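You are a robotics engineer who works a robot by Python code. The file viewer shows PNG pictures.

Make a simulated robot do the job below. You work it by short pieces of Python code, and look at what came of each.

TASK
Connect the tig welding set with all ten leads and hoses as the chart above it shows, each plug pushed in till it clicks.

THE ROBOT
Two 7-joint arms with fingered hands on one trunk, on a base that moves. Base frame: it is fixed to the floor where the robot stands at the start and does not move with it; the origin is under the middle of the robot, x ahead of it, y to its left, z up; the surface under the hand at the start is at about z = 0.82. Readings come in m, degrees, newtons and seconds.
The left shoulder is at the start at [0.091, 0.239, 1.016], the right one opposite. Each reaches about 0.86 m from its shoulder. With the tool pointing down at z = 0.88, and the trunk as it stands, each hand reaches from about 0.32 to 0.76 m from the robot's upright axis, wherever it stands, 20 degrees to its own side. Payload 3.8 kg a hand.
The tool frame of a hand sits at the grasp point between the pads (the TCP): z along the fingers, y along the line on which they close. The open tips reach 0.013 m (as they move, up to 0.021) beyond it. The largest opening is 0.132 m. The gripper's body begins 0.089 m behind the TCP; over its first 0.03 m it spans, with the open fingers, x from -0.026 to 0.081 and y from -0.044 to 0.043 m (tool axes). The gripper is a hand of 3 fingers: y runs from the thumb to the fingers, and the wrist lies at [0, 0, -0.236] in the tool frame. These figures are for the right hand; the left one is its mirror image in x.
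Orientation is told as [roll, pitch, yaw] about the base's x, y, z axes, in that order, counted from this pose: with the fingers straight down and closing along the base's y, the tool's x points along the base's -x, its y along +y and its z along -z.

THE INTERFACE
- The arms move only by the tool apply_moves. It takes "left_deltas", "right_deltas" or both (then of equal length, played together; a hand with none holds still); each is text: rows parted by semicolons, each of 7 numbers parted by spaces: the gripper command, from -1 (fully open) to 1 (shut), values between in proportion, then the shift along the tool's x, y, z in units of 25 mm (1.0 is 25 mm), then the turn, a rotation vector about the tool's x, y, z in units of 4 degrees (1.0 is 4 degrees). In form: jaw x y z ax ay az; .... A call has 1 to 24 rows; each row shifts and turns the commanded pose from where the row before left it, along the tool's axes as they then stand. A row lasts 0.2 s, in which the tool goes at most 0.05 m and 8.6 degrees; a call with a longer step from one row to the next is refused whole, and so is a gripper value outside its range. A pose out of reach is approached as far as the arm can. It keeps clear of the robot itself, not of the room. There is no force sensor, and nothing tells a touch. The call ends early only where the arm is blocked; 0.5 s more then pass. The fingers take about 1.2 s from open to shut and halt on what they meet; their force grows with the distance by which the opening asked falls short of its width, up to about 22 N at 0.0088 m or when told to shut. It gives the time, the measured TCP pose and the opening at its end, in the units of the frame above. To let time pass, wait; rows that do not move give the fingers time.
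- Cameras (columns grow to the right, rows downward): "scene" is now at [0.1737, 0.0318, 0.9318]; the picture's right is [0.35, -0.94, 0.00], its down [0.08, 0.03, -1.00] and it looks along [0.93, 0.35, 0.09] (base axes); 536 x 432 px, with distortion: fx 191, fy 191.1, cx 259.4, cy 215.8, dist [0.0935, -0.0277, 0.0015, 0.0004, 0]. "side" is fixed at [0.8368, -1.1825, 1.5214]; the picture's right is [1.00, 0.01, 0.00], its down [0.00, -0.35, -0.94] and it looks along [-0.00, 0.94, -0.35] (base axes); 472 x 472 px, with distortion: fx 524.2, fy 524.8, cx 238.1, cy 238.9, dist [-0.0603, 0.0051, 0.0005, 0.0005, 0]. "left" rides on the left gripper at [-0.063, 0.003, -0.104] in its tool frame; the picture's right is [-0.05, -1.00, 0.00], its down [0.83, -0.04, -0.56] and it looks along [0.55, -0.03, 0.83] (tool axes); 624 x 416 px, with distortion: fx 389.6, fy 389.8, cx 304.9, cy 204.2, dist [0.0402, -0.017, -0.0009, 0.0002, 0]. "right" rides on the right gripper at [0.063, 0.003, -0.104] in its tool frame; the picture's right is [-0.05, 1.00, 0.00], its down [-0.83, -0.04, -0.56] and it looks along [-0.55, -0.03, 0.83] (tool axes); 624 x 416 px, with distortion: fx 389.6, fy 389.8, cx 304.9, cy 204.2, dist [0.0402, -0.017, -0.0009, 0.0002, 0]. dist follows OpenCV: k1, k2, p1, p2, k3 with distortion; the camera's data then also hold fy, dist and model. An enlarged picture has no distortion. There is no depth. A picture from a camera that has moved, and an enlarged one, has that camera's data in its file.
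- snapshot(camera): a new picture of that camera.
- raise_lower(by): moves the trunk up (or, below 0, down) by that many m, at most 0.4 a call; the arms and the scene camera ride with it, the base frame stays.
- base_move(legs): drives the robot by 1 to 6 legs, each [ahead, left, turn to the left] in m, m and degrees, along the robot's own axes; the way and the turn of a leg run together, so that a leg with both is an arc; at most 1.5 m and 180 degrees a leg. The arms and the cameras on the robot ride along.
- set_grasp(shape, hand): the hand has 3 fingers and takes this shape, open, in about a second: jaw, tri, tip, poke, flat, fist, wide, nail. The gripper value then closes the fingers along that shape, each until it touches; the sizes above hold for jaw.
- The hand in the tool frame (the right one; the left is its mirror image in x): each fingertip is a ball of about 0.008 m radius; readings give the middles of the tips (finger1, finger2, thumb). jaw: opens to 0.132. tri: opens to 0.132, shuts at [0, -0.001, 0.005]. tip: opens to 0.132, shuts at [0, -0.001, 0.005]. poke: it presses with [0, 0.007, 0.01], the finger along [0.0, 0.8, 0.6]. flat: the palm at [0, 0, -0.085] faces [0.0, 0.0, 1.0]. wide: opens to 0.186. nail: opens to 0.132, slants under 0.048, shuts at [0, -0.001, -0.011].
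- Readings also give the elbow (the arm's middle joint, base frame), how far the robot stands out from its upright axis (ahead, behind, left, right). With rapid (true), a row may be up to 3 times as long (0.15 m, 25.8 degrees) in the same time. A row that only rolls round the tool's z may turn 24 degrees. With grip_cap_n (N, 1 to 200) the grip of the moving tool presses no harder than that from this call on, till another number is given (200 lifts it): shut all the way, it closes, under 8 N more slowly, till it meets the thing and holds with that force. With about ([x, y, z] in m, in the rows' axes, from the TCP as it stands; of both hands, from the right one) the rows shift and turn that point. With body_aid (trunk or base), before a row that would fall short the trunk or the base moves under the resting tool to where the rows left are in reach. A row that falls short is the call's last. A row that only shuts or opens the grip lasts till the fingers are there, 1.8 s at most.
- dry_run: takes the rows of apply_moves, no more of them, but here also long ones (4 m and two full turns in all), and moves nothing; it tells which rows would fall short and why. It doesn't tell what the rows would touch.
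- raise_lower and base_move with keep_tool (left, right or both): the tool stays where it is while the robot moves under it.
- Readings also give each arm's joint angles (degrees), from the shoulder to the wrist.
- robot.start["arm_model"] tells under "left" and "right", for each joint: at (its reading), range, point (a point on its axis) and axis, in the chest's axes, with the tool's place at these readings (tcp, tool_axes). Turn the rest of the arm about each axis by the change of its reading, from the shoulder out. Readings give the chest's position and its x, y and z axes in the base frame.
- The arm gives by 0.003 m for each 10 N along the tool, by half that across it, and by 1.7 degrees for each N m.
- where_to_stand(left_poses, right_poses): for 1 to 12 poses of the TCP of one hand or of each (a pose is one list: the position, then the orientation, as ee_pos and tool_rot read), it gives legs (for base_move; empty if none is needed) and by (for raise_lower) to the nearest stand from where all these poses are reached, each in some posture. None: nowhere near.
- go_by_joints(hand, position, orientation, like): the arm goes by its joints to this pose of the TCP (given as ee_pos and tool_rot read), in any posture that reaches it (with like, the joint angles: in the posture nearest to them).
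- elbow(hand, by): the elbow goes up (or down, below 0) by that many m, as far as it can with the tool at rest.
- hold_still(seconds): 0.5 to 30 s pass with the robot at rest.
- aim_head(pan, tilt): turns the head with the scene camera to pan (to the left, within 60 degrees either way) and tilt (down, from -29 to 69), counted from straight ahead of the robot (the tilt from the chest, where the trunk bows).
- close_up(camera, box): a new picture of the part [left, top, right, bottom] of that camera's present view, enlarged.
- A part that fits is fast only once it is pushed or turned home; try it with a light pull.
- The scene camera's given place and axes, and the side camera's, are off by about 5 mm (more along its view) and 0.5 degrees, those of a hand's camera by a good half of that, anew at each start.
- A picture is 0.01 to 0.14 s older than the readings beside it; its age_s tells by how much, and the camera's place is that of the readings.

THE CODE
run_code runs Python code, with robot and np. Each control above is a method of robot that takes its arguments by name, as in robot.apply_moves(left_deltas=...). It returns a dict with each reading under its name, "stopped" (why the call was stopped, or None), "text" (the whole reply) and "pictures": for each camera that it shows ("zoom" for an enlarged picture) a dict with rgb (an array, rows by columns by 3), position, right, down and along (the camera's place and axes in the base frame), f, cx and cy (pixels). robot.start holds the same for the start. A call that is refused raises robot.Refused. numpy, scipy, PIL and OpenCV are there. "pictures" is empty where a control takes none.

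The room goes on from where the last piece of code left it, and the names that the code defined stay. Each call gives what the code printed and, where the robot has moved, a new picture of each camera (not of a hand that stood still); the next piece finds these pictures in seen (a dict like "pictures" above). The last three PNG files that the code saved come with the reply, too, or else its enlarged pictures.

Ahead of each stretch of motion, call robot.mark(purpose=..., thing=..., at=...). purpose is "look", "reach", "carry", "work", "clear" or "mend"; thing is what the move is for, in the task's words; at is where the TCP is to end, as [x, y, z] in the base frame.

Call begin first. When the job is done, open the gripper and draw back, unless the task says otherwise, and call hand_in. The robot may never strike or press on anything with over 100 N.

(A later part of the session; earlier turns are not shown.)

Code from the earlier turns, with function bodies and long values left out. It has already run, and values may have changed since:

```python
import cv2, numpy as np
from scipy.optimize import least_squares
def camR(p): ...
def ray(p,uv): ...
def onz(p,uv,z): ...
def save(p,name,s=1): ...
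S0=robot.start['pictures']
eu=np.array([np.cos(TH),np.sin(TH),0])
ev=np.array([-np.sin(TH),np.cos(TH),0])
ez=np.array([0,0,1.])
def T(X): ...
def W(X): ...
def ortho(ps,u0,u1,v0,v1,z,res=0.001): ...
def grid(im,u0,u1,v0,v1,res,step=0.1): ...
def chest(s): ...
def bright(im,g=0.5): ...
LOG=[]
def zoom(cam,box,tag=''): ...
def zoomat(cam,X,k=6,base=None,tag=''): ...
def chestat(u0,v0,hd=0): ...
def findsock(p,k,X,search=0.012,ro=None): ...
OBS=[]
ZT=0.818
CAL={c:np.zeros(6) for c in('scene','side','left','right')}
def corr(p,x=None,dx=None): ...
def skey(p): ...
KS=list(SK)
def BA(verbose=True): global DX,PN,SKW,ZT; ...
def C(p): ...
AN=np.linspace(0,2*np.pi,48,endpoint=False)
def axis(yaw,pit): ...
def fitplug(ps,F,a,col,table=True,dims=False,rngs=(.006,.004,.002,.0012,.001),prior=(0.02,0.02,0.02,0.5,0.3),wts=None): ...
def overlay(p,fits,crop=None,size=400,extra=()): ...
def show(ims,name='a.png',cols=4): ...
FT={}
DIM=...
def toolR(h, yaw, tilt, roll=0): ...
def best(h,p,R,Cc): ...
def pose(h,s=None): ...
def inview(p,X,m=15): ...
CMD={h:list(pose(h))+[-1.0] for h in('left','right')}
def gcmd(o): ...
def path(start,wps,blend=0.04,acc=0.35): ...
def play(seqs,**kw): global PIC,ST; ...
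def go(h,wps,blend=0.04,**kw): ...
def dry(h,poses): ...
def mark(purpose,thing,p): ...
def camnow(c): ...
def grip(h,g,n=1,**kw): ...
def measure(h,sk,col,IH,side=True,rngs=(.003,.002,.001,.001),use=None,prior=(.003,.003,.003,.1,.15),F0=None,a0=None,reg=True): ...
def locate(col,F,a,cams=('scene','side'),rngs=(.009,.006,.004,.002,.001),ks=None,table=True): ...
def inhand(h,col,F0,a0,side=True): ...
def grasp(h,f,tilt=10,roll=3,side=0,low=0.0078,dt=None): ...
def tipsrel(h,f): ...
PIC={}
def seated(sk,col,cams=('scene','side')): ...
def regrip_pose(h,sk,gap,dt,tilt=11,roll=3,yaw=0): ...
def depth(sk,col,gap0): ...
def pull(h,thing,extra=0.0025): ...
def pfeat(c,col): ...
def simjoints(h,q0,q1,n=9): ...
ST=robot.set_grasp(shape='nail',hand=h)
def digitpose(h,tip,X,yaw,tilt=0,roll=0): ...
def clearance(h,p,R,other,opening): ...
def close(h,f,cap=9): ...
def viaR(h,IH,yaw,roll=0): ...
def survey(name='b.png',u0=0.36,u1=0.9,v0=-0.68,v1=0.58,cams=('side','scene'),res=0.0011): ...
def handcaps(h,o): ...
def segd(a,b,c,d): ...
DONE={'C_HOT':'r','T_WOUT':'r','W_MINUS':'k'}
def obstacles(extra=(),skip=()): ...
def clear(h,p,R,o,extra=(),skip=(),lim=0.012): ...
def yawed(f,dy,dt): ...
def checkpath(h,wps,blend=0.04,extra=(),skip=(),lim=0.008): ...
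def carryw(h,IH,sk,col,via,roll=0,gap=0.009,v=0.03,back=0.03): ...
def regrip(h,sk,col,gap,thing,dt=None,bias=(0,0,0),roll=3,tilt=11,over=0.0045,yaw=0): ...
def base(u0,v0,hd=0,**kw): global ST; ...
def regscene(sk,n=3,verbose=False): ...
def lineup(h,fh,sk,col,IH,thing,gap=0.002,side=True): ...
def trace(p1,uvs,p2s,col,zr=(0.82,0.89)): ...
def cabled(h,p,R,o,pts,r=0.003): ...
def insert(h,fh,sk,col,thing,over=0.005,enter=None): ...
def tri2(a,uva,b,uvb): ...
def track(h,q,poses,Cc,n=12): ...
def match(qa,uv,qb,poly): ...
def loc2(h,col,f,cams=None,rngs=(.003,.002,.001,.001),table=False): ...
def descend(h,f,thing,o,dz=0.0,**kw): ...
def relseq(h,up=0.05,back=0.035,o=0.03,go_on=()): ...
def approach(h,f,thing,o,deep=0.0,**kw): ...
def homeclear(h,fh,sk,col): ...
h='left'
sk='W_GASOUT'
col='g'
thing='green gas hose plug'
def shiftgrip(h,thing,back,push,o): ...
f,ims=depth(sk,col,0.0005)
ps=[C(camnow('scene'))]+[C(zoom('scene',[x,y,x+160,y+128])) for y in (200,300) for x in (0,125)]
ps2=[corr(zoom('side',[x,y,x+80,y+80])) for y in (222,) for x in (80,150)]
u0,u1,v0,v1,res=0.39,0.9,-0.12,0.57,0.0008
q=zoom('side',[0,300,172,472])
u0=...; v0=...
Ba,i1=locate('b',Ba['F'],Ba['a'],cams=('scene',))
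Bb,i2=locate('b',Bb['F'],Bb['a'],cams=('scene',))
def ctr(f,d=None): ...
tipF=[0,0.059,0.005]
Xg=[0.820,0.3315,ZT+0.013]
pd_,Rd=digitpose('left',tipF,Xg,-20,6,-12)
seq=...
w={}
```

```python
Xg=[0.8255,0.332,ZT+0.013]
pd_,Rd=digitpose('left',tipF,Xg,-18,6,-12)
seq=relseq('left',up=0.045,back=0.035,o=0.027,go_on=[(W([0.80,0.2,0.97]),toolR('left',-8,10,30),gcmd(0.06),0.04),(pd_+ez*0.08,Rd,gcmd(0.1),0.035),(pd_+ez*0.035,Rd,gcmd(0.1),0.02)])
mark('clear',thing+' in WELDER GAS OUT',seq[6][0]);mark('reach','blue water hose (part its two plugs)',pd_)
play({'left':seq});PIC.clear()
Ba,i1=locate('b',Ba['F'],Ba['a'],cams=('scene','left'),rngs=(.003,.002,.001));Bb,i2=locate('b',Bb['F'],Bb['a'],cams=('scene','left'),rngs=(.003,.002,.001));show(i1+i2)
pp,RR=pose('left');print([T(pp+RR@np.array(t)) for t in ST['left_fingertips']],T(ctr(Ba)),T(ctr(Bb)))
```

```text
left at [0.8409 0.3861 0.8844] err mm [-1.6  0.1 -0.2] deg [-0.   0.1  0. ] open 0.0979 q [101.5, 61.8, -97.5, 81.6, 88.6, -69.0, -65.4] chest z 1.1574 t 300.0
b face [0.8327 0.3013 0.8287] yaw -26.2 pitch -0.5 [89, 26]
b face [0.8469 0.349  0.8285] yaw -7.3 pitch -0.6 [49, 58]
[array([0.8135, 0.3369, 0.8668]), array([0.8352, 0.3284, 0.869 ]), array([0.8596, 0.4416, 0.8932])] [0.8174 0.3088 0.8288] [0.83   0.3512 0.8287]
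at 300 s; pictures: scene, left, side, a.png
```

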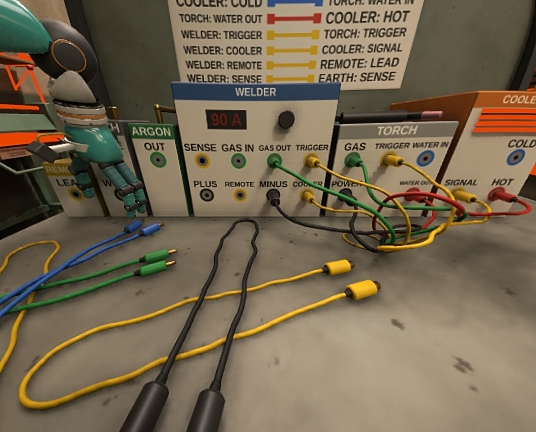

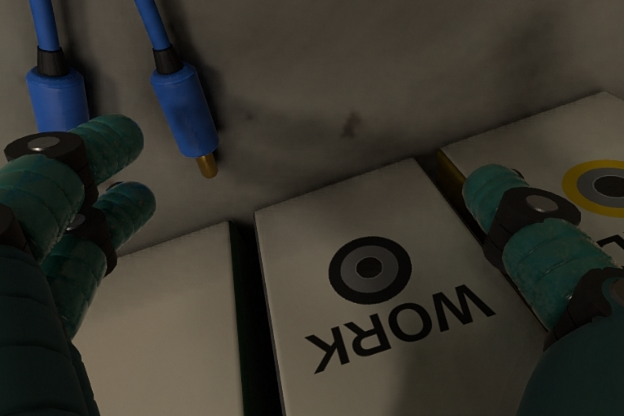

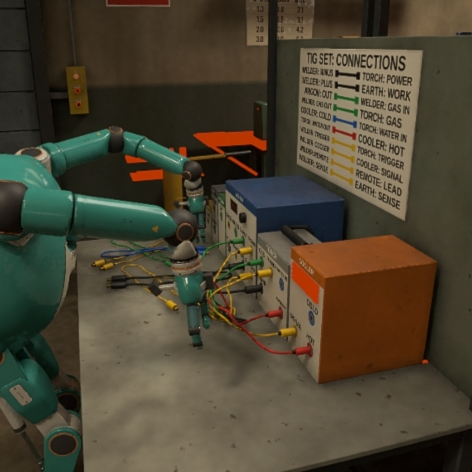

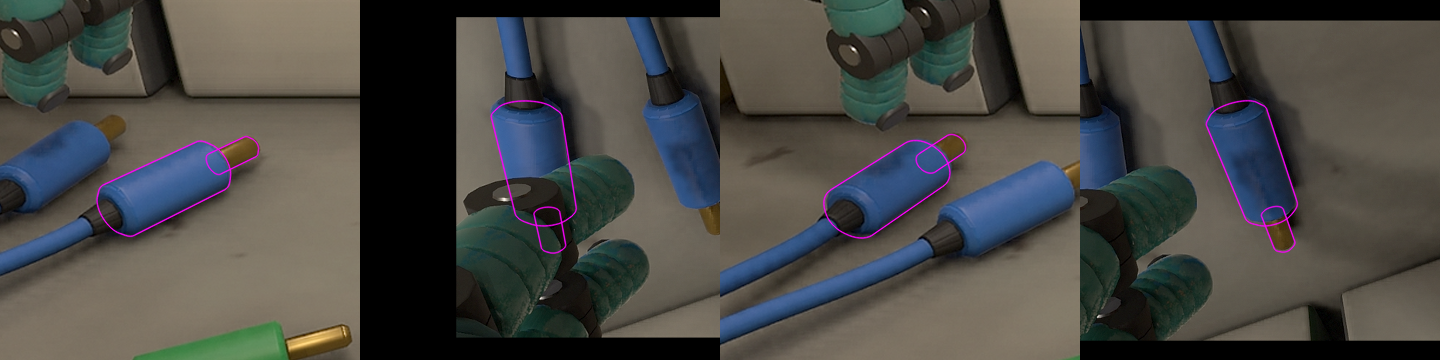

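```python
g=gcmd(0.1)
pa=digitpose('left',tipF,[0.8255,0.3295,ZT+0.0128],-18,6,-12);pb=digitpose('left',tipF,[0.814,0.268,ZT+0.0128],-32,6,-12)
mark('work','blue water hose (part its two plugs)',pb[0])
play({'left':path(CMD['left'],[(pa[0]+ez*0.018,pa[1],g,0.012),(pa[0],pa[1],g,0.008),(pb[0],pb[1],g,0.012),(pb[0]+W([0.001,0.006,0.012]),pb[1],g,0.01)],0.003)})
pl=W([0.70,0.40,0.98]);mark('clear','blue water hose',pl)
go('left',[(pb[0]+W([-0.01,0.02,0.07]),pb[1],g,0.03),(pl,toolR('left',-35,8,0),gcmd(0.07),0.04)]);PIC.clear()
q=zoom('scene',[70,190,250,335]);save(bright(q['rgb'],0.8),'a.png')
```

```text
left at [0.8441 0.3227 0.8605] err mm [-0.5  0.4 -0.9] deg [0.1 0.3 0.1] open 0.0979 q [101.0, 55.9, -97.5, 82.9, 86.3, -65.9, -71.3] chest z 1.1582 t 302.6
left at [0.7002 0.4021 0.9781] err mm [ 0.2  2.1 -1.9] deg [ 0.1 -0.1 -0. ] open 0.0709 q [105.0, 91.8, -89.7, 113.7, 101.9, -71.8, -82.3] chest z 1.1581 t 304.8
at 305 s; pictures: scene, left, side, a.png
```

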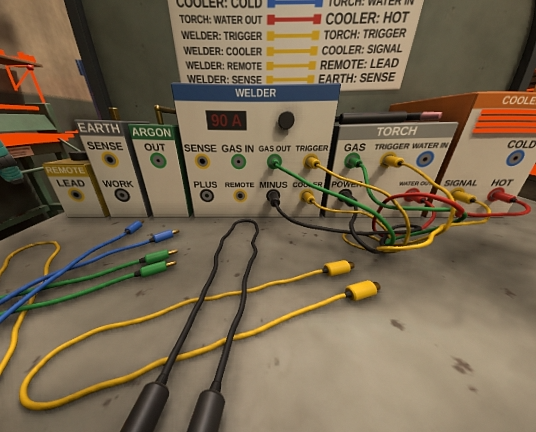

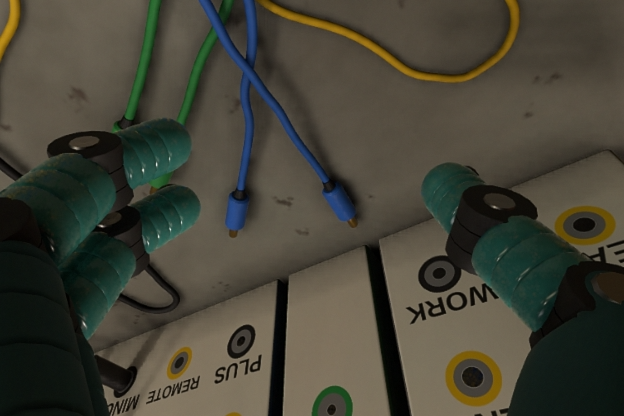

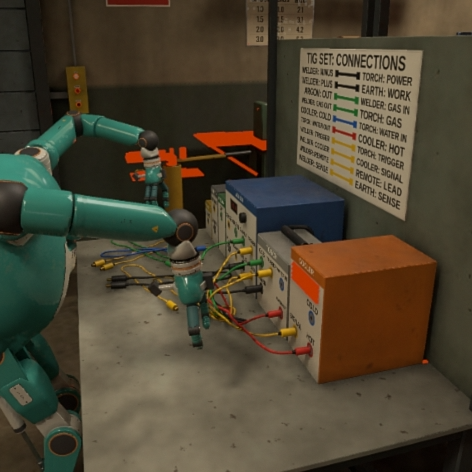

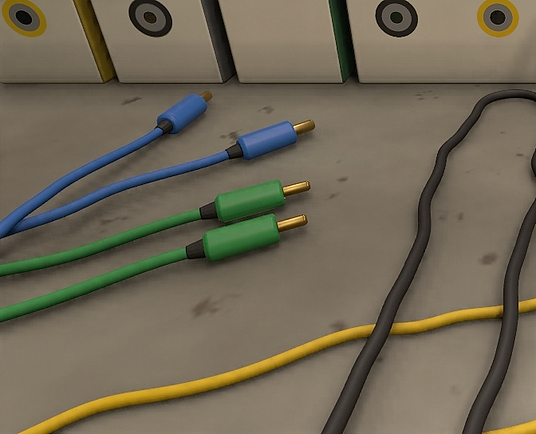

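```python
qs=C(q);z=ZT+0.0085
def frz(p,col,uvF,uvR):
    z=ZT+DIM[col]['r'];F=onz(p,uvF,z);Rr=onz(p,uvR,z);a=(F-Rr)/np.linalg.norm(F-Rr)
    return 0.5*(F+Rr)+a*DIM[col]['L']/2,a
ims=[]
for n,c_,uF,uR in (('Ba','b',(291,132),(243,146)),('G1b','g',(279,192),(221,208)),('G1a','g',(274,228),(210,245))):
    F,a=frz(qs,c_,uF,uR);FT[n],im=locate(c_,F,a,cams=('scene','left') if n=='Ba' else ('scene',),rngs=(.004,.003,.002,.001));ims+=im
FT['Bb']=Bb;show(ims)
Ba=FT['Ba']
p,R=grasp('right',Ba,tilt=9,roll=3)
print(clear('right',p,R,0.026,extra=[(n,FT[n]) for n in('Bb','G1b')],lim=0.03))
for u0,v0 in ((0.25,0.08),(0.255,0.12),(0.255,0.135),(0.26,0.14)):
    print(u0,v0,best('right',p,R,chestat(u0,v0)),best('right',p+ez*0.1,R,chestat(u0,v0)))
```

```text
b face [0.8047 0.2597 0.8287] yaw -45.0 pitch -0.2 [92, 37]
g face [0.7368 0.2379 0.8275] yaw -60.4 pitch -0.2 [90]
g face [0.7054 0.2277 0.8275] yaw -61.8 pitch -0.1 [93]
{'Bb': (23.2, 'f_mid'), 'G1b': (5.0, 't_mid'), 'G1b_pin': (7.8, 't_mid')}
0.25 0.08 None None
0.255 0.12 (13, 25, -10) (21, 37, -2)
0.255 0.135 (19, 35, -4) (26, 44, 3)
0.26 0.14 (22, 41, -1) (28, 49, 5)
at 305 s; pictures: a.png
```

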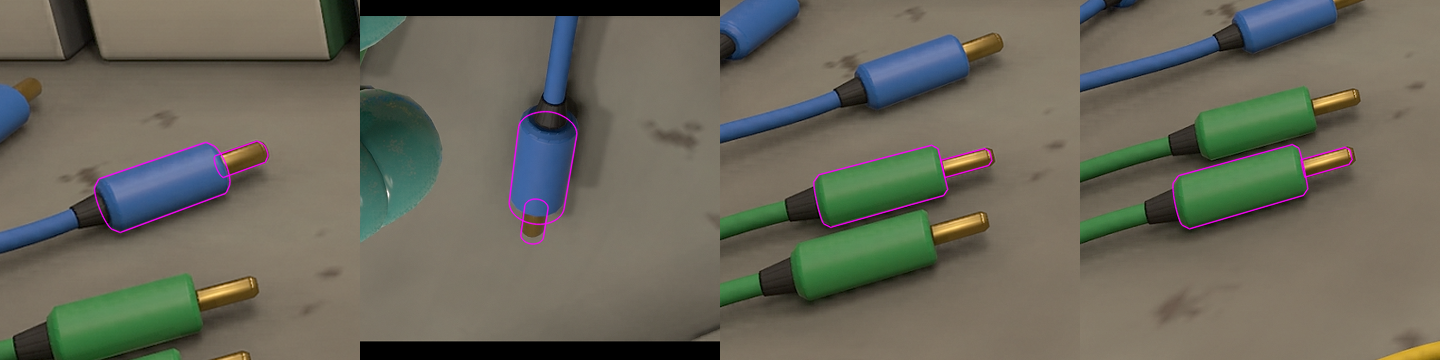

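```python
print(CAL);print(len(OBS),len(LOG));
from collections import Counter
print(Counter(LOG[o[0]]['cam'] for o in OBS))
```

```text
{'scene': array([ 0.0035, -0.0002,  0.004 , -0.0036, -0.0019, -0.0003]), 'side': array([-0.0013,  0.0018,  0.0009,  0.0027, -0.0002,  0.0047]), 'left': array([-0.0007, -0.0012,  0.0005,  0.0004, -0.0027,  0.0006]), 'right': array([ 0.0001,  0.0018, -0.0017,  0.0009, -0.002 ,  0.0043])}
136 628
Counter({'scene': 70, 'right': 35, 'side': 25, 'left': 6})
at 305 s; pictures: none, as the robot has not moved
```

```python
bl=camnow('left')
for k in KS:
    if inview(C(bl),SKW[k],10): zoomat('left',SKW[k],3,bl)
LO=[]
for i,p_ in enumerate(LOG):
    if p_['cam']!='left': continue
    pc_=corr(p_)
    for k in KS:
        if not inview(pc_,SKW[k],12) or np.linalg.norm(SKW[k]-pc_['position'])>0.36: continue
        r=findsock(pc_,k,SKW[k],0.005)
        if r and r['n']>=85 and abs(r['r'][0]-0.0164)<0.0008: LO.append((i,k,r['uv'],p_['st'].get('time_s'),r['n']))
print(len(LO),[(round(o[3]),o[1]) for o in LO])
keysL=sorted({skey(LOG[o[0]]) for o in LO});print(len(keysL))
def fL(x,raw=False):
    out=[]
    for i,k,uv,t,n in LO:
        j=keysL.index(skey(LOG[i]));q_=corr(LOG[i],x=x[:6],dx=x[6+6*j:12+6*j]);o,v=ray(q_,uv);d=SKW[k]-o;d-=v*(v@d);out.append(camR(q_)[:,:2].T@d)
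    e=np.array(out)
    if raw: return e
    return np.r_[e.ravel()/0.0002,x[:6]/(np.r_[.004,.004,.006,[.007]*3]*.6),(x[6:].reshape(-1,6)/np.r_[[.0005]*3,[.0018]*3]).ravel()]
x0=np.r_[CAL['left'],np.zeros(6*len(keysL))]
s=least_squares(fL,x0,x_scale=0.001,loss='soft_l1',f_scale=2)
print((s.x[:3]*1000).round(1),np.degrees(s.x[3:6]).round(2),np.sqrt(np.diag(np.linalg.pinv(s.jac.T@s.jac)))[:6])
print('before',np.abs(fL(x0,True)).mean(0)*1000,'after, no per-picture shift',np.abs(fL(np.r_[s.x[:6],0*s.x[6:]],True)).mean(0)*1000)
```

```text
40 [(104, 'W_MINUS'), (104, 'W_MINUS'), (104, 'W_MINUS'), (104, 'W_MINUS'), (110, 'W_REMOTE'), (110, 'W_MINUS'), (110, 'W_MINUS'), (123, 'W_COOLER'), (123, 'T_POWER'), (123, 'T_POWER'), (124, 'W_COOLER'), (124, 'T_POWER'), (124, 'T_POWER'), (130, 'T_POWER'), (264, 'W_TRIG'), (264, 'W_REMOTE'), (264, 'W_MINUS'), (264, 'W_TRIG'), (267, 'W_GASOUT'), (267, 'W_REMOTE'), (268, 'W_GASOUT'), (268, 'W_REMOTE'), (288, 'W_GASOUT'), (288, 'W_COOLER'), (288, 'T_GAS'), (288, 'W_GASOUT'), (291, 'W_TRIG'), (291, 'W_COOLER'), (295, 'W_TRIG'), (295, 'W_COOLER'), (296, 'W_TRIG'), (296, 'W_COOLER'), (300, 'E_WORK'), (305, 'R_LEAD'), (305, 'E_SENSE'), (305, 'E_WORK'), (305, 'R_LEAD'), (305, 'E_WORK'), (305, 'E_SENSE'), (305, 'E_WORK')]
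15
[-0.7 -0.5  2. ] [-0.15 -0.    0.1 ] [0.0003 0.0003 0.0003 0.0016 0.0015 0.0011]
before [0.5626 1.3353] after, no per-picture shift [0.5406 0.5329]
at 305 s; pictures: 1267_zoom.png, 1268_zoom.png, 1269_zoom.png
```

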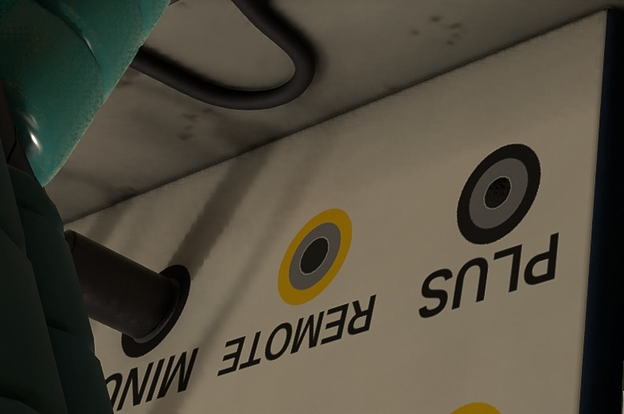

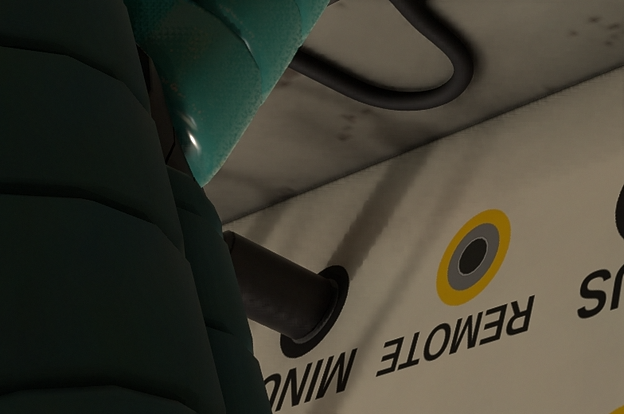

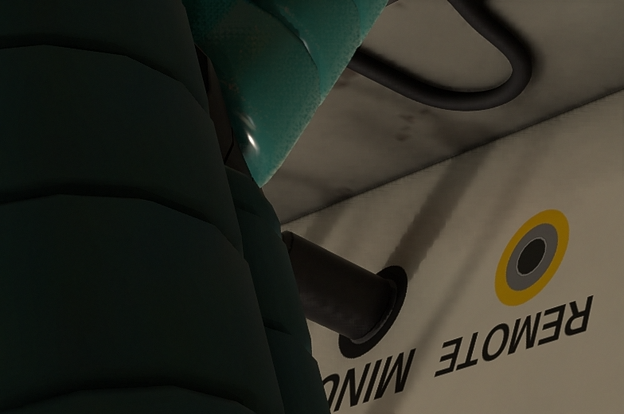

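```python
CAL['left']=s.x[:6].copy()
h='right';col='b';sk='C_COLD';thing='blue water hose plug'
Ba,im=locate('b',Ba['F'],Ba['a'],cams=('scene','left'),rngs=(.003,.002,.001))
p,R=grasp(h,Ba,tilt=9,roll=3);g=gcmd(0.026)
mark('reach',thing,p)
base(0.255,0.135)
wps=[(W([0.68,-0.15,1.02]),toolR(h,-25,10,-3),gcmd(0.04),0.045),(W([0.76,0.19,0.96]),toolR(h,-42,9,-3),g,0.045),(p+ez*0.04,R,g,0.025)]
dry(h,wps+[(p,R)])
go(h,wps,blend=0.08);PIC.clear()
f=loc2(h,col,Ba,cams=('right','scene'),table=True)
```

```text
b face [0.8056 0.2606 0.8282] yaw -45.3 pitch -0.2 [88, 54]
base None [0.2544 0.1357 0.    ] 16.7
every row is in reach
right fingertips at the last pose, as now bent (base frame): [[0.686, 0.534, 0.819], [0.707, 0.522, 0.823], [0.66, 0.461, 0.818]]
right at [0.7941 0.2736 0.8552] err mm [ 0.7 -0.5 -2. ] deg [-0.1  0.1 -0. ] open 0.0247 q [100.5, -3.3, -70.3, 36.5, 70.6, -84.8, 15.5] chest z 1.1587 t 310.9
b face [0.8059 0.2604 0.828 ] yaw -45.3 pitch -0.1 [72, 73]
at 311 s; pictures: scene, right, left, side, a.png
```

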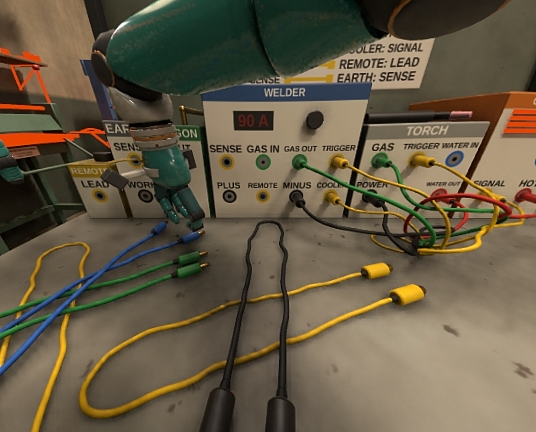

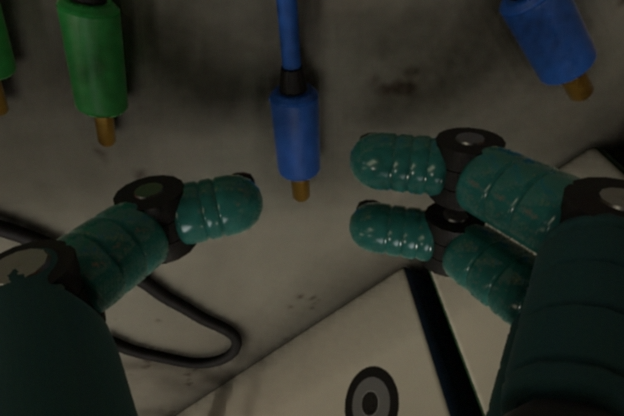

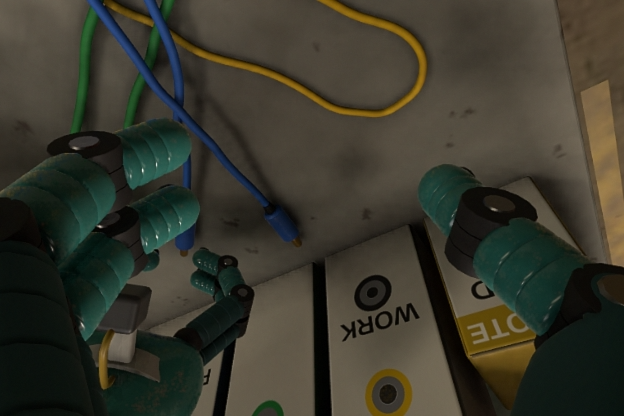

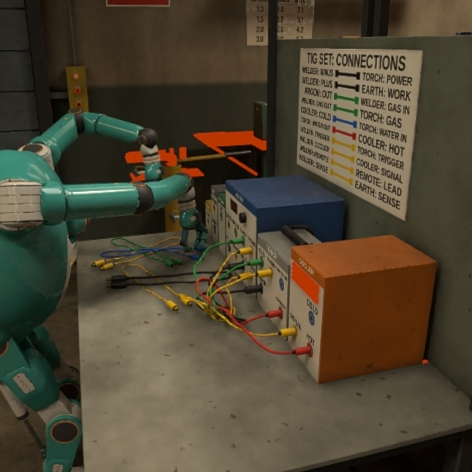

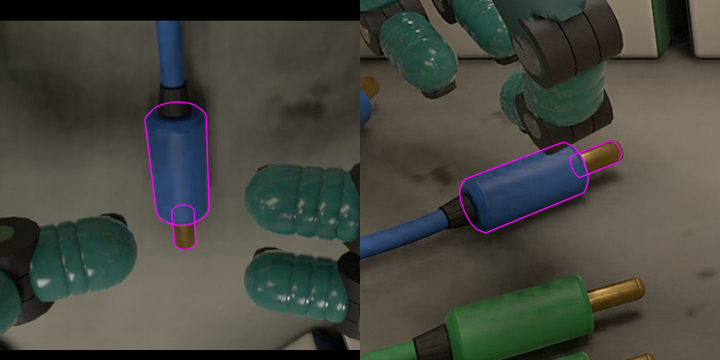

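```python
descend(h,f,thing,0.026,dz=-0.0005,tilt=8,roll=3,dt=0.021)
IH=close(h,f,cap=12);PIC.clear()
pp,RR=pose(h);fh,IH=inhand(h,col,pp+RR@IH[0],RR@IH[1],side=False)
```

```text
right at [0.7926 0.2763 0.8179] err mm [0.2 1.2 0. ] deg [-0.1 -0.1  0.1] open 0.025 q [97.6, -6.7, -70.8, 30.3, 69.1, -80.7, 12.7] chest z 1.1588 t 312.1
 tips (back, left, up) mm [[34.6, 22.5, 0.3], [10.6, 21.7, 3.2], [22.2, -20.5, 0.8]]
right at [0.7925 0.2766 0.8181] err mm [0.1 1.5 0.2] deg [-0.  -0.1  0.1] open 0.0144 q [97.6, -6.7, -70.8, 30.4, 69.1, -80.7, 12.7] chest z 1.1587 t 312.8
 tips (back, left, up) mm [[33.9, 15.0, -0.4], [10.5, 15.3, 2.4], [21.2, -15.8, 0.7]]
in tool [-0.0222 -0.0004 -0.0061] [-0.9819  0.0053  0.1891] [-44.7  -2.9] [57, 23]
 tips (back, left, up) mm [[33.9, 14.4, -1.2], [10.6, 14.5, 2.7], [21.5, -16.6, 0.4]]
at 313 s; pictures: scene, right, side, a.png
```

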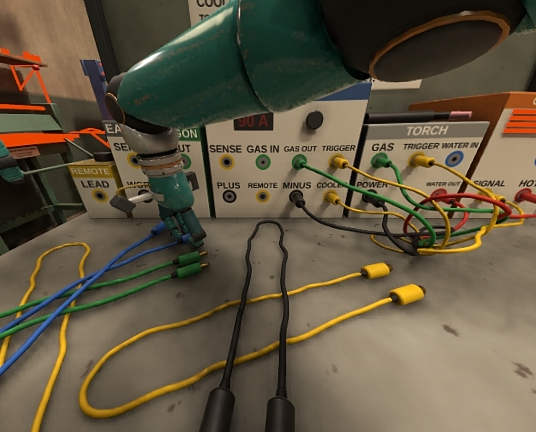

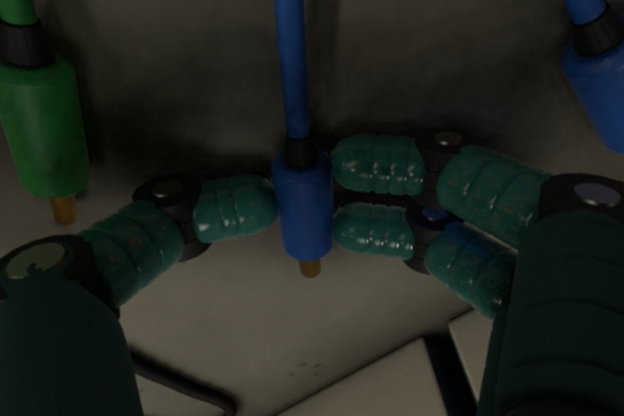

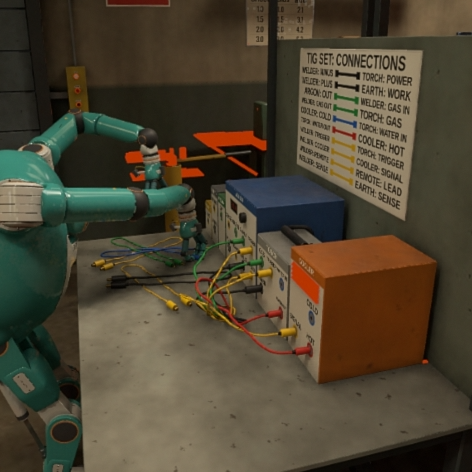

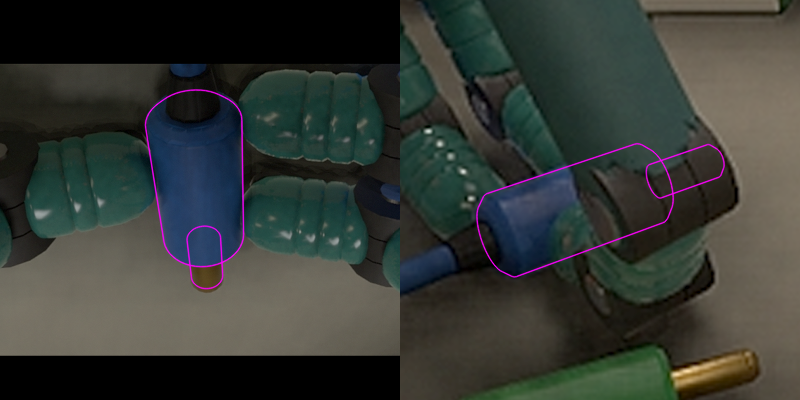

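```python
pc,Rc=CMD[h][:2];p1=pc+f['a']*0.0024+ez*0.0004;g=gcmd(0.021)
play({h:[(pc,Rc,g),(p1,Rc,g),(p1,Rc,g)]})
grip(h,1.0,n=3,grip_cap_n=13);PIC.clear()
fh,IH=inhand(h,col,f['F'],f['a'],side=False)
```

```text
right at [0.7961 0.2742 0.8189] err mm [2.  0.9 0.6] deg [-0.   0.   0.2] open 0.0199 q [97.6, -6.7, -70.7, 30.0, 69.2, -80.6, 12.3] chest z 1.1587 t 314.2
right at [0.7948 0.2743 0.8174] err mm [ 0.7  1.  -0.9] deg [-0.2 -0.1  0.2] open 0.0128 q [97.6, -6.7, -70.8, 30.0, 69.1, -80.5, 12.3] chest z 1.1586 t 315.3
in tool [-0.0173 -0.0019 -0.0081] [-0.9835 -0.0294  0.1785] [-46.7  -2.3] [35, 24]
 tips (back, left, up) mm [[30.3, 14.7, -1.0], [6.6, 14.3, 2.3], [17.5, -14.4, 1.0]]
at 315 s; pictures: scene, side, a.png
```

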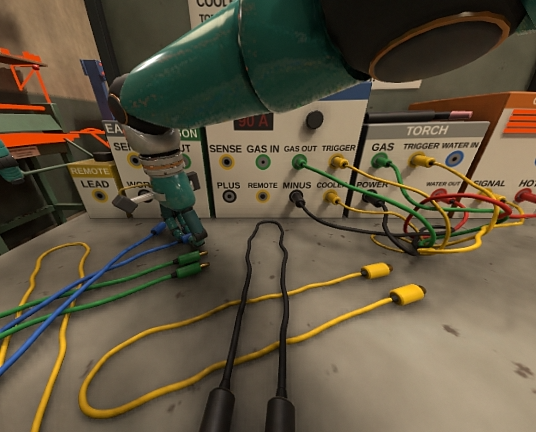

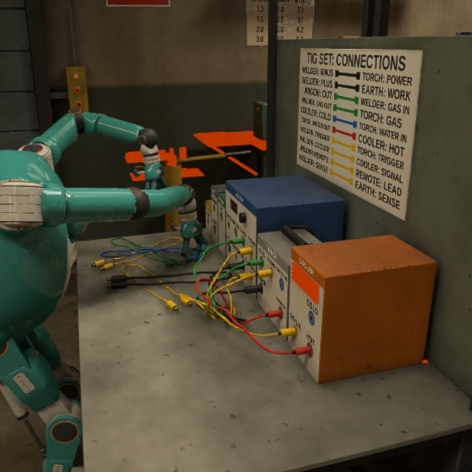

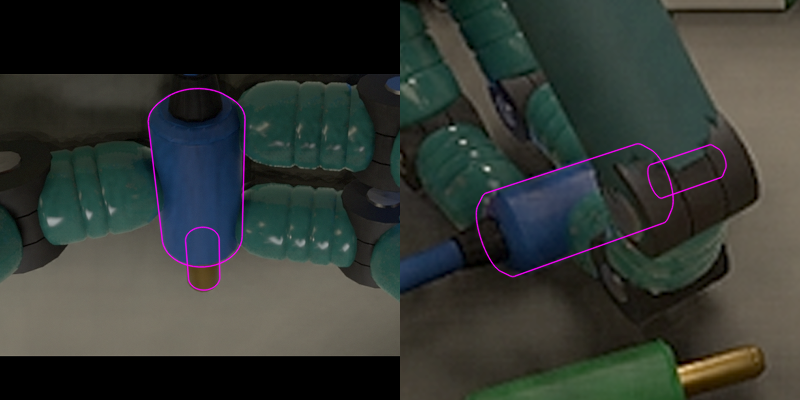

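```python
IH=(np.array([-0.019,-0.0015,-0.0078]),np.array([-0.988,-0.01,0.15]));IH=(IH[0],IH[1]/np.linalg.norm(IH[1]))
pc,Rc=CMD[h][:2]
for rl in (45,60):
    wps=[(pc+W([0.002,-0.012,0.05]),toolR(h,-48,14,-2),1.0,0.02),(W([0.73,0.14,0.96]),toolR(h,-68,22,0),1.0,0.04),(W([0.69,-0.12,1.02]),toolR(h,-75,24,5),1.0,0.045),(W([0.73,-0.40,1.0]),toolR(h,-45,18,30),1.0,0.04)]+carryw(h,IH,sk,col,via=[],roll=rl,gap=0.009,v=0.03,back=0.03)
    checkpath(h,wps);dry(h,wps)
    for x in track(h,ST['right_joint angles'],[pose(h)]+[w[:2] for w in wps],chest(ST)): print(x)
```

```text
path clearance {}
every row is in reach
right fingertips at the last pose, as now bent (base frame): [[0.934, -0.181, 0.948], [0.956, -0.172, 0.951], [0.95, -0.195, 0.971]]
(array([109.,  -2., -90.,  39.,  88., -81.,  22.]), np.float64(0.2), array([0.59, 0.06, 1.15]))
(array([ 125.,   22., -102.,   82.,  104.,  -86.,   57.]), np.float64(0.1), array([ 0.6 , -0.04,  1.28]))
(array([ 129.,   65., -109.,  113.,  101.,  -91.,   50.]), np.float64(0.1), array([ 0.53, -0.26,  1.33]))
(array([ 114.,   83., -109.,   88.,   82.,  -94.,  -25.]), np.float64(0.1), array([ 0.48, -0.35,  1.27]))
(array([ 92.,  76., -92.,  75.,  57., -80., -66.]), np.float64(0.0), array([ 0.51, -0.35,  1.2 ]))
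(array([ 91.,  71., -89.,  65.,  57., -79., -71.]), np.float64(0.0), array([ 0.53, -0.33,  1.19]))
path clearance {}
every row is in reach
right fingertips at the last pose, as now bent (base frame): [[0.934, -0.184, 0.946], [0.957, -0.175, 0.948], [0.949, -0.192, 0.972]]
(array([109.,  -2., -90.,  39.,  88., -81.,  22.]), np.float64(0.2), array([0.59, 0.06, 1.15]))
(array([ 125.,   22., -102.,   82.,  104.,  -86.,   57.]), np.float64(0.1), array([ 0.6 , -0.04,  1.28]))
(array([ 129.,   65., -109.,  113.,  101.,  -91.,   50.]), np.float64(0.1), array([ 0.53, -0.26,  1.33]))
(array([ 114.,   83., -109.,   88.,   82.,  -94.,  -25.]), np.float64(0.1), array([ 0.48, -0.35,  1.27]))
(array([ 93.,  72., -99.,  77.,  45., -87., -58.]), np.float64(0.1), array([ 0.52, -0.33,  1.19]))
(array([ 91.,  66., -96.,  67.,  45., -85., -63.]), np.float64(0.1), array([ 0.54, -0.32,  1.18]))
at 315 s; pictures: scene, side
```

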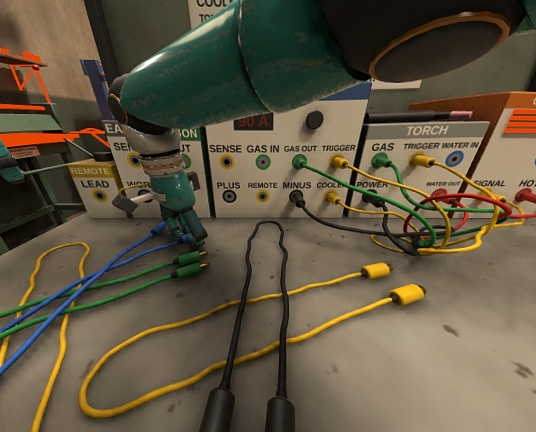

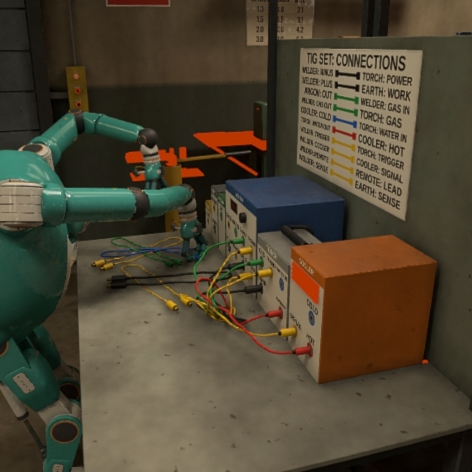

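```python
mark('carry',thing+' to COOLER COLD',wps[-1][0])
go(h,wps,blend=0.06);PIC.clear()
def both(h,X,kh=2.5,ks=6,side=False):
    ps=[zoomat(h,X,kh,camnow(h))]
    if inview(C(camnow('scene')),X,3): ps.append(zoomat('scene',X,ks,camnow('scene')))
    if side: ps.append(zoomat('side',X,6,S0['side']))
    return ps
fh,IH,pcs=measure(h,sk,col,IH,rngs=(.005,.003,.002,.001,.001),prior=(.004,.004,.004,.2,.2));tipsrel(h,fh);homeclear(h,fh,sk,col)
```

```text
right at [ 0.854  -0.464   0.9532] err mm [ 0.2  0.1 -0.1] deg [ 0.  -0.1 -0. ] open 0.0116 q [97.7, 65.2, -108.2, 66.7, 51.6, -80.5, -59.1] chest z 1.1604 t 322.5
 right shift [0.7 1.1 0.1] n128 r[16.44 11.67]; side shift [-0.1  0.2  0.2] n142 r[16.15 11.78];
tip-socket [-11.   -1.9   0.5] face [-25.3  -1.   -0. ] yaw,pitch [-3.7  1.9] [34, 61] sd [0.2 0.2 0.1] [0.6 0.4]
in tool [-0.0167 -0.0021 -0.0072] [-0.9794 -0.0699  0.1894] was [-0.019  -0.0015 -0.0078] [-0.9886 -0.01    0.1501]
 tips (back, left, up) mm [[30.4, 5.9, -12.4], [6.8, 9.3, -11.2], [16.5, -5.2, 14.0]]
{'panel': (-1.2, 'f_dist')}
at 323 s; pictures: scene, right, side, a.png
```

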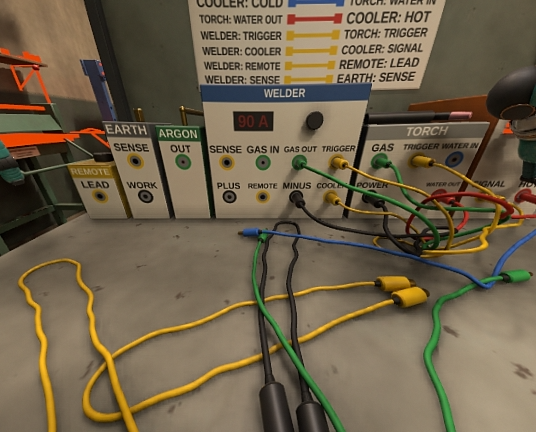

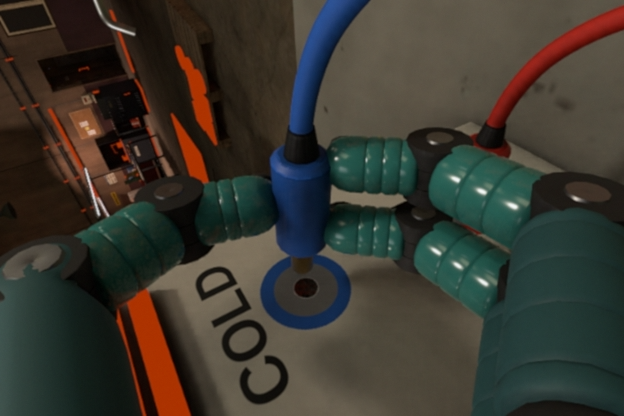

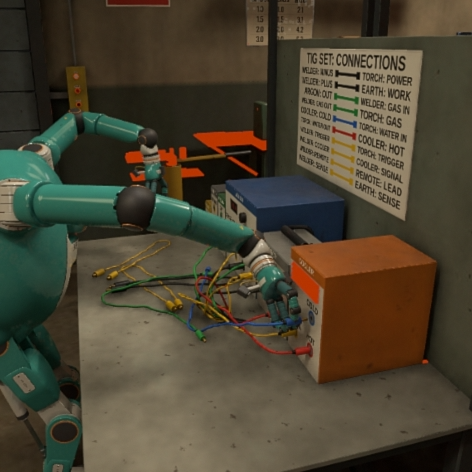

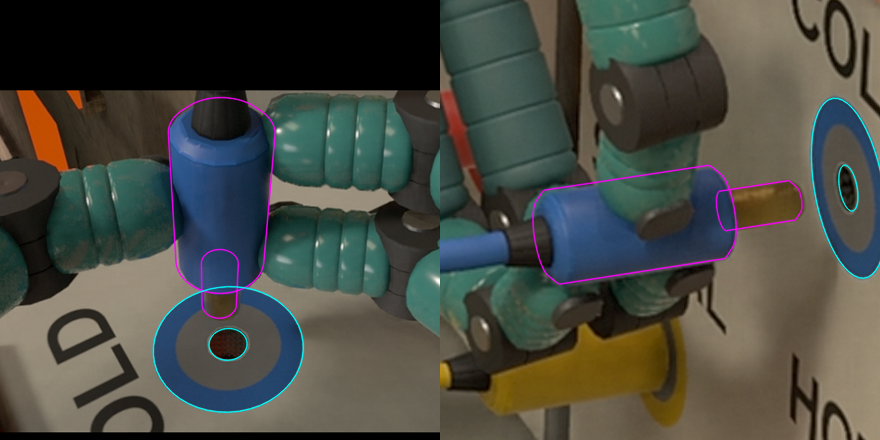

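```python
def depth(sk,col,gap0):
    PIC.clear();regscene(sk);ps=[]
    for c in('side','scene',h):
        base_=S0['side'] if c=='side' else camnow(c)
        if not inview(C(base_),SKW[sk]-eu*0.018,5): continue
        q=C(zoomat(c,SKW[sk]-eu*0.018,6 if c in('side','scene') else 2.2,base_));r=findsock(q,sk,SKW[sk],0.003)
        if r and r['n']>=45:
            o,v=ray(q,r['uv']);d=SKW[sk]-o;d-=v*(v@d);q['position']=q['position']+d
        ps.append(q)
    f=fitplug(ps,SKW[sk]-eu*gap0,eu,col,table=False,rngs=(.004,.003,.002,.001,.001),prior=(.004,.0001,.0001,.03,.03))
    print(sk,'face',(T(f['F']-SKW[sk])*1000).round(1),np.degrees(f['x'][3:5]).round(1),f['n']);tipsrel(h,f)
    ex=[SKW[sk]+0.0165*(np.cos(AN)[:,None]*ev+np.sin(AN)[:,None]*ez)]
    return f,[overlay(q,[f],size=360,crop=0.036,extra=ex) for q in ps]
ok=insert(h,fh,sk,col,thing+' in COOLER COLD',over=0.004)
f,ims=depth(sk,col,0.001);show(ims)
```

```text
right at [ 0.8681 -0.4652  0.9514] err mm [-2.  -1.  -2.4] deg [-0.1 -0.2 -0.2] open 0.0116 q [97.4, 64.1, -108.0, 64.1, 51.3, -77.5, -63.5] chest z 1.1604 t 323.8
right at [ 0.8796 -0.465   0.9531] err mm [-3.8 -0.8 -0.7] deg [-0.2 -0.2 -0.2] open 0.0105 q [96.8, 61.7, -107.4, 59.4, 51.9, -76.5, -65.5] chest z 1.1591 t 325.1
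C_COLD face [-0.6  0.   0. ] [0.3 1.1] [41, 30]
 tips (back, left, up) mm [[29.9, 5.1, -12.5], [4.7, 7.8, -10.1], [15.9, -5.4, 12.5]]
at 325 s; pictures: scene, right, side, a.png
```

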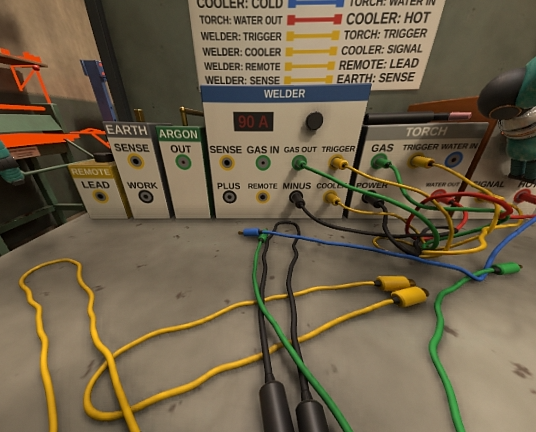

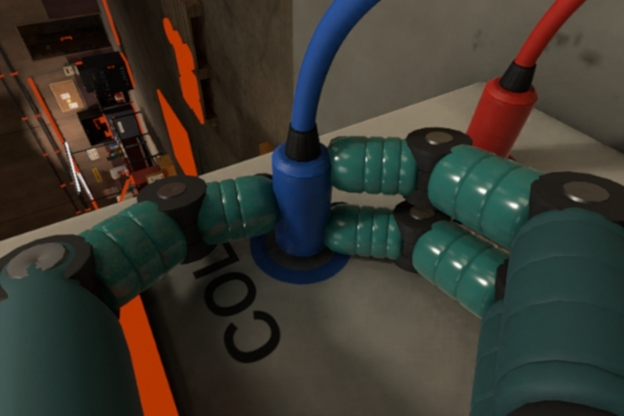

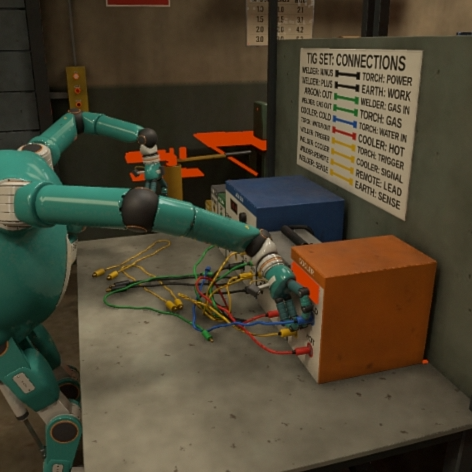

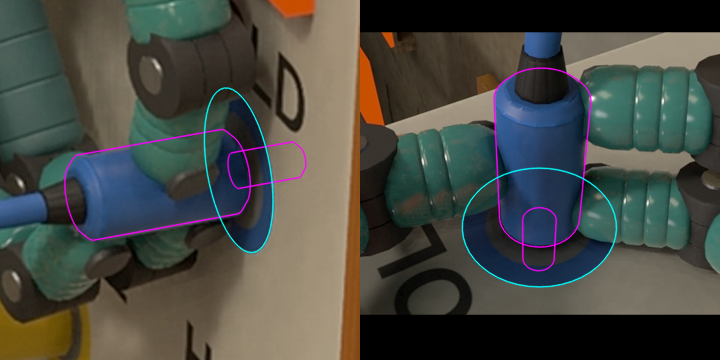

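```python
shiftgrip(h,thing+' in COOLER COLD',0.005,0.0006+0.005,0.023)
f,ims=depth(sk,col,0.0003)
pull(h,thing+' in COOLER COLD')
f,ims2=depth(sk,col,0.0003);show(ims+ims2)
q=zoom('scene',[220,200,380,330]);q2=zoom('scene',[400,220,536,330]);q3=zoom('side',[160,290,250,380]);q4=zoom('side',[90,235,230,375])
show([bright(x['rgb'],0.8) for x in (q,q2,q3,q4)],'b.png',cols=2)
```

```text
right at [ 0.876  -0.4651  0.9526] err mm [ 1.4 -0.9 -1.2] deg [ 0.  -0.2 -0.1] open 0.0229 q [98.6, 63.1, -109.6, 62.4, 52.6, -76.5, -63.9] chest z 1.1576 t 326.4
right at [ 0.8756 -0.4655  0.9524] err mm [ 1.1 -1.4 -1.4] deg [-0.2 -0.3 -0. ] open 0.0116 q [98.6, 63.2, -109.7, 62.6, 52.6, -76.5, -63.8] chest z 1.1576 t 327.5
right at [ 0.8755 -0.4637  0.9524] err mm [-4.7  0.5 -1.4] deg [-0.2 -0.1 -0.4] open 0.0111 q [98.4, 62.5, -109.5, 61.2, 52.9, -76.4, -64.4] chest z 1.1586 t 328.2
C_COLD face [-0.1  0.1 -0. ] [-2.9  0.6] [38, 42]
 tips (back, left, up) mm [[33.5, 3.1, -13.4], [11.0, 8.8, -12.0], [19.8, -5.0, 12.1]]
right at [ 0.8735 -0.4649  0.9531] err mm [ 1.6 -0.7 -0.7] deg [ 0.  -0.2  0.1] open 0.0107 q [98.6, 63.5, -109.4, 63.1, 52.3, -76.7, -63.7] chest z 1.157 t 329.1
C_COLD face [-0.   0.1 -0. ] [-3.9  0.4] [36, 39]
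 tips (back, left, up) mm [[35.6, 1.1, -12.7], [13.3, 7.4, -11.2], [21.7, -6.8, 12.8]]
at 329 s; pictures: scene, right, side, a.png, b.png
```

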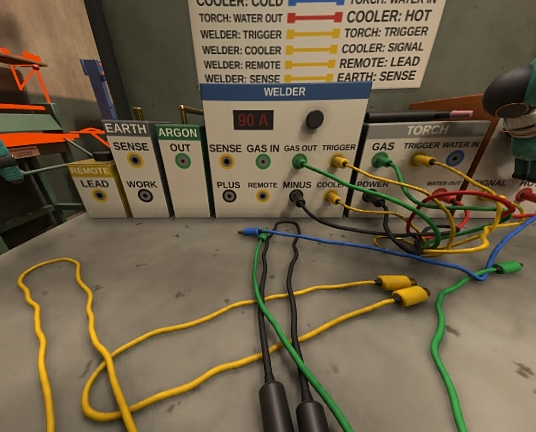

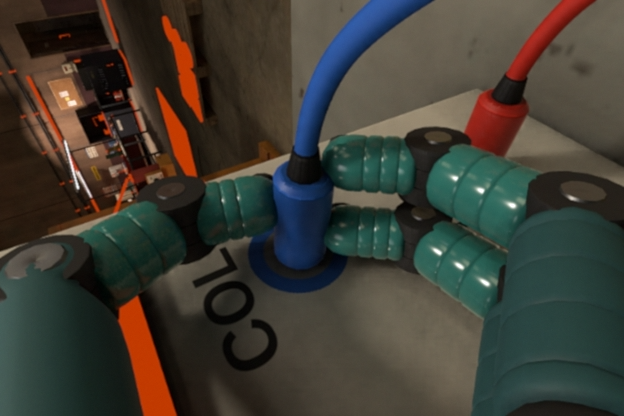

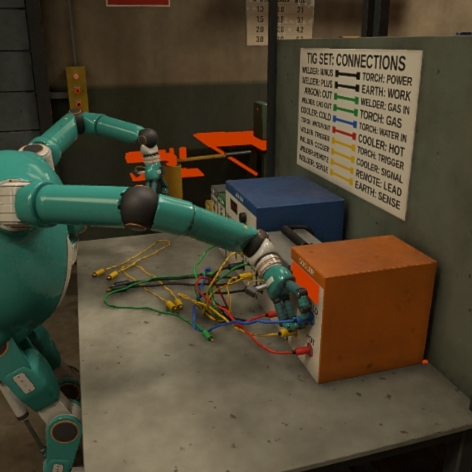

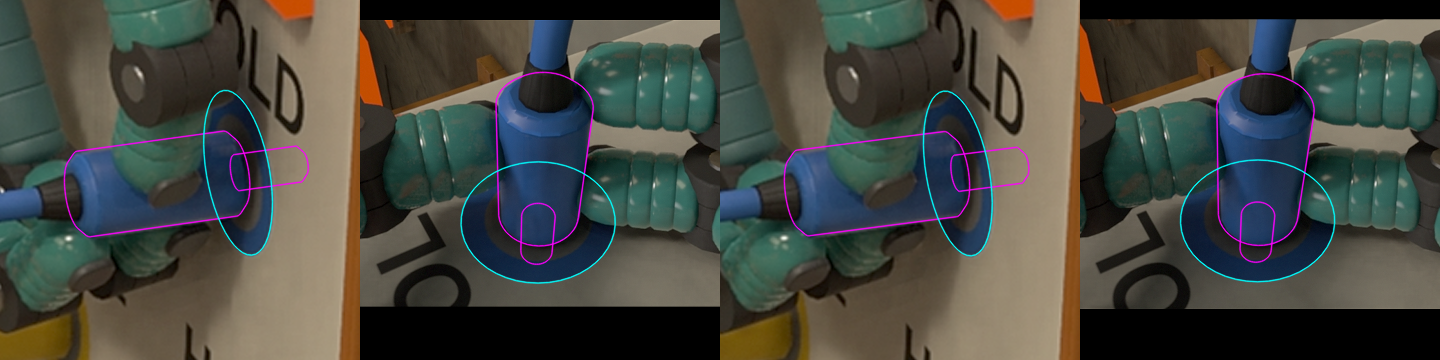

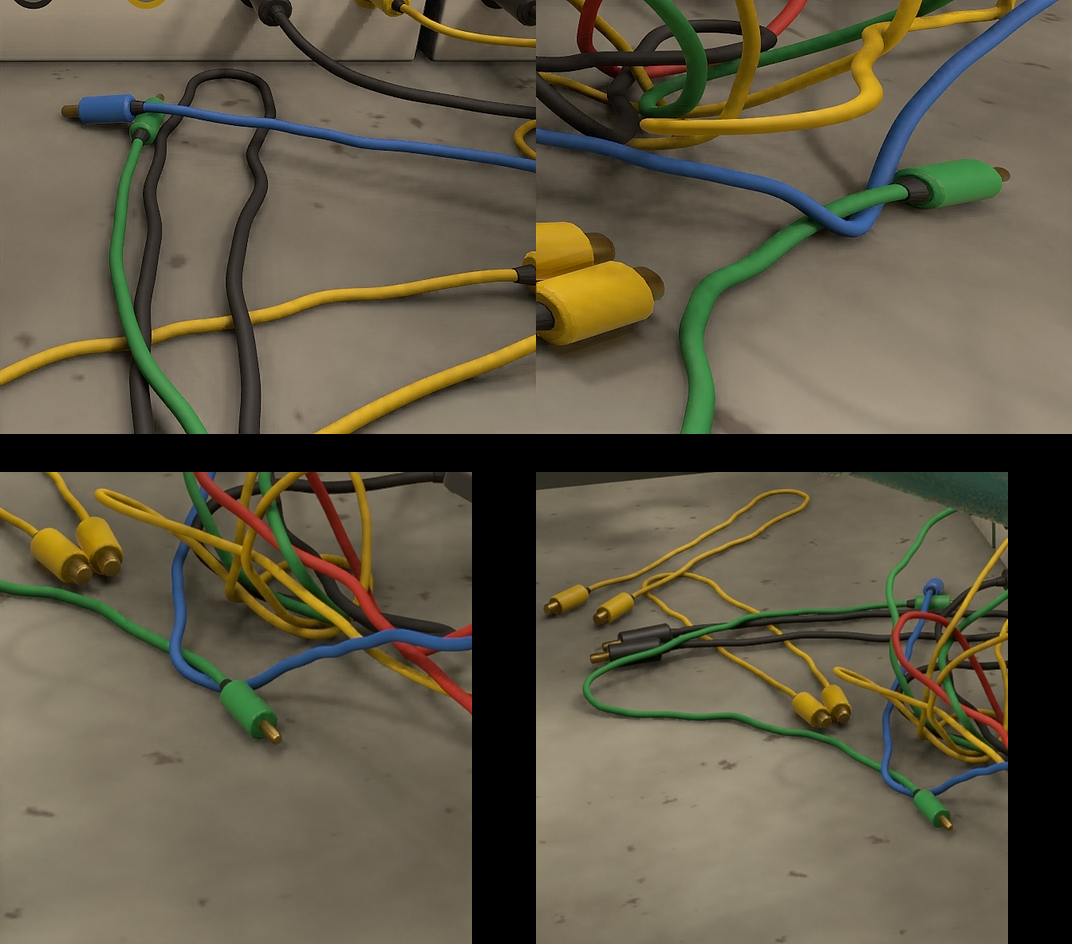

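```python
DONE[sk]=col
qs=C(zoom('scene',[232,212,292,260]));qd=C(zoom('side',[185,255,235,305]))
show([bright(x['rgb'],0.8) for x in (qs,qd)],'a.png')
```

```text
at 329 s; pictures: a.png
```

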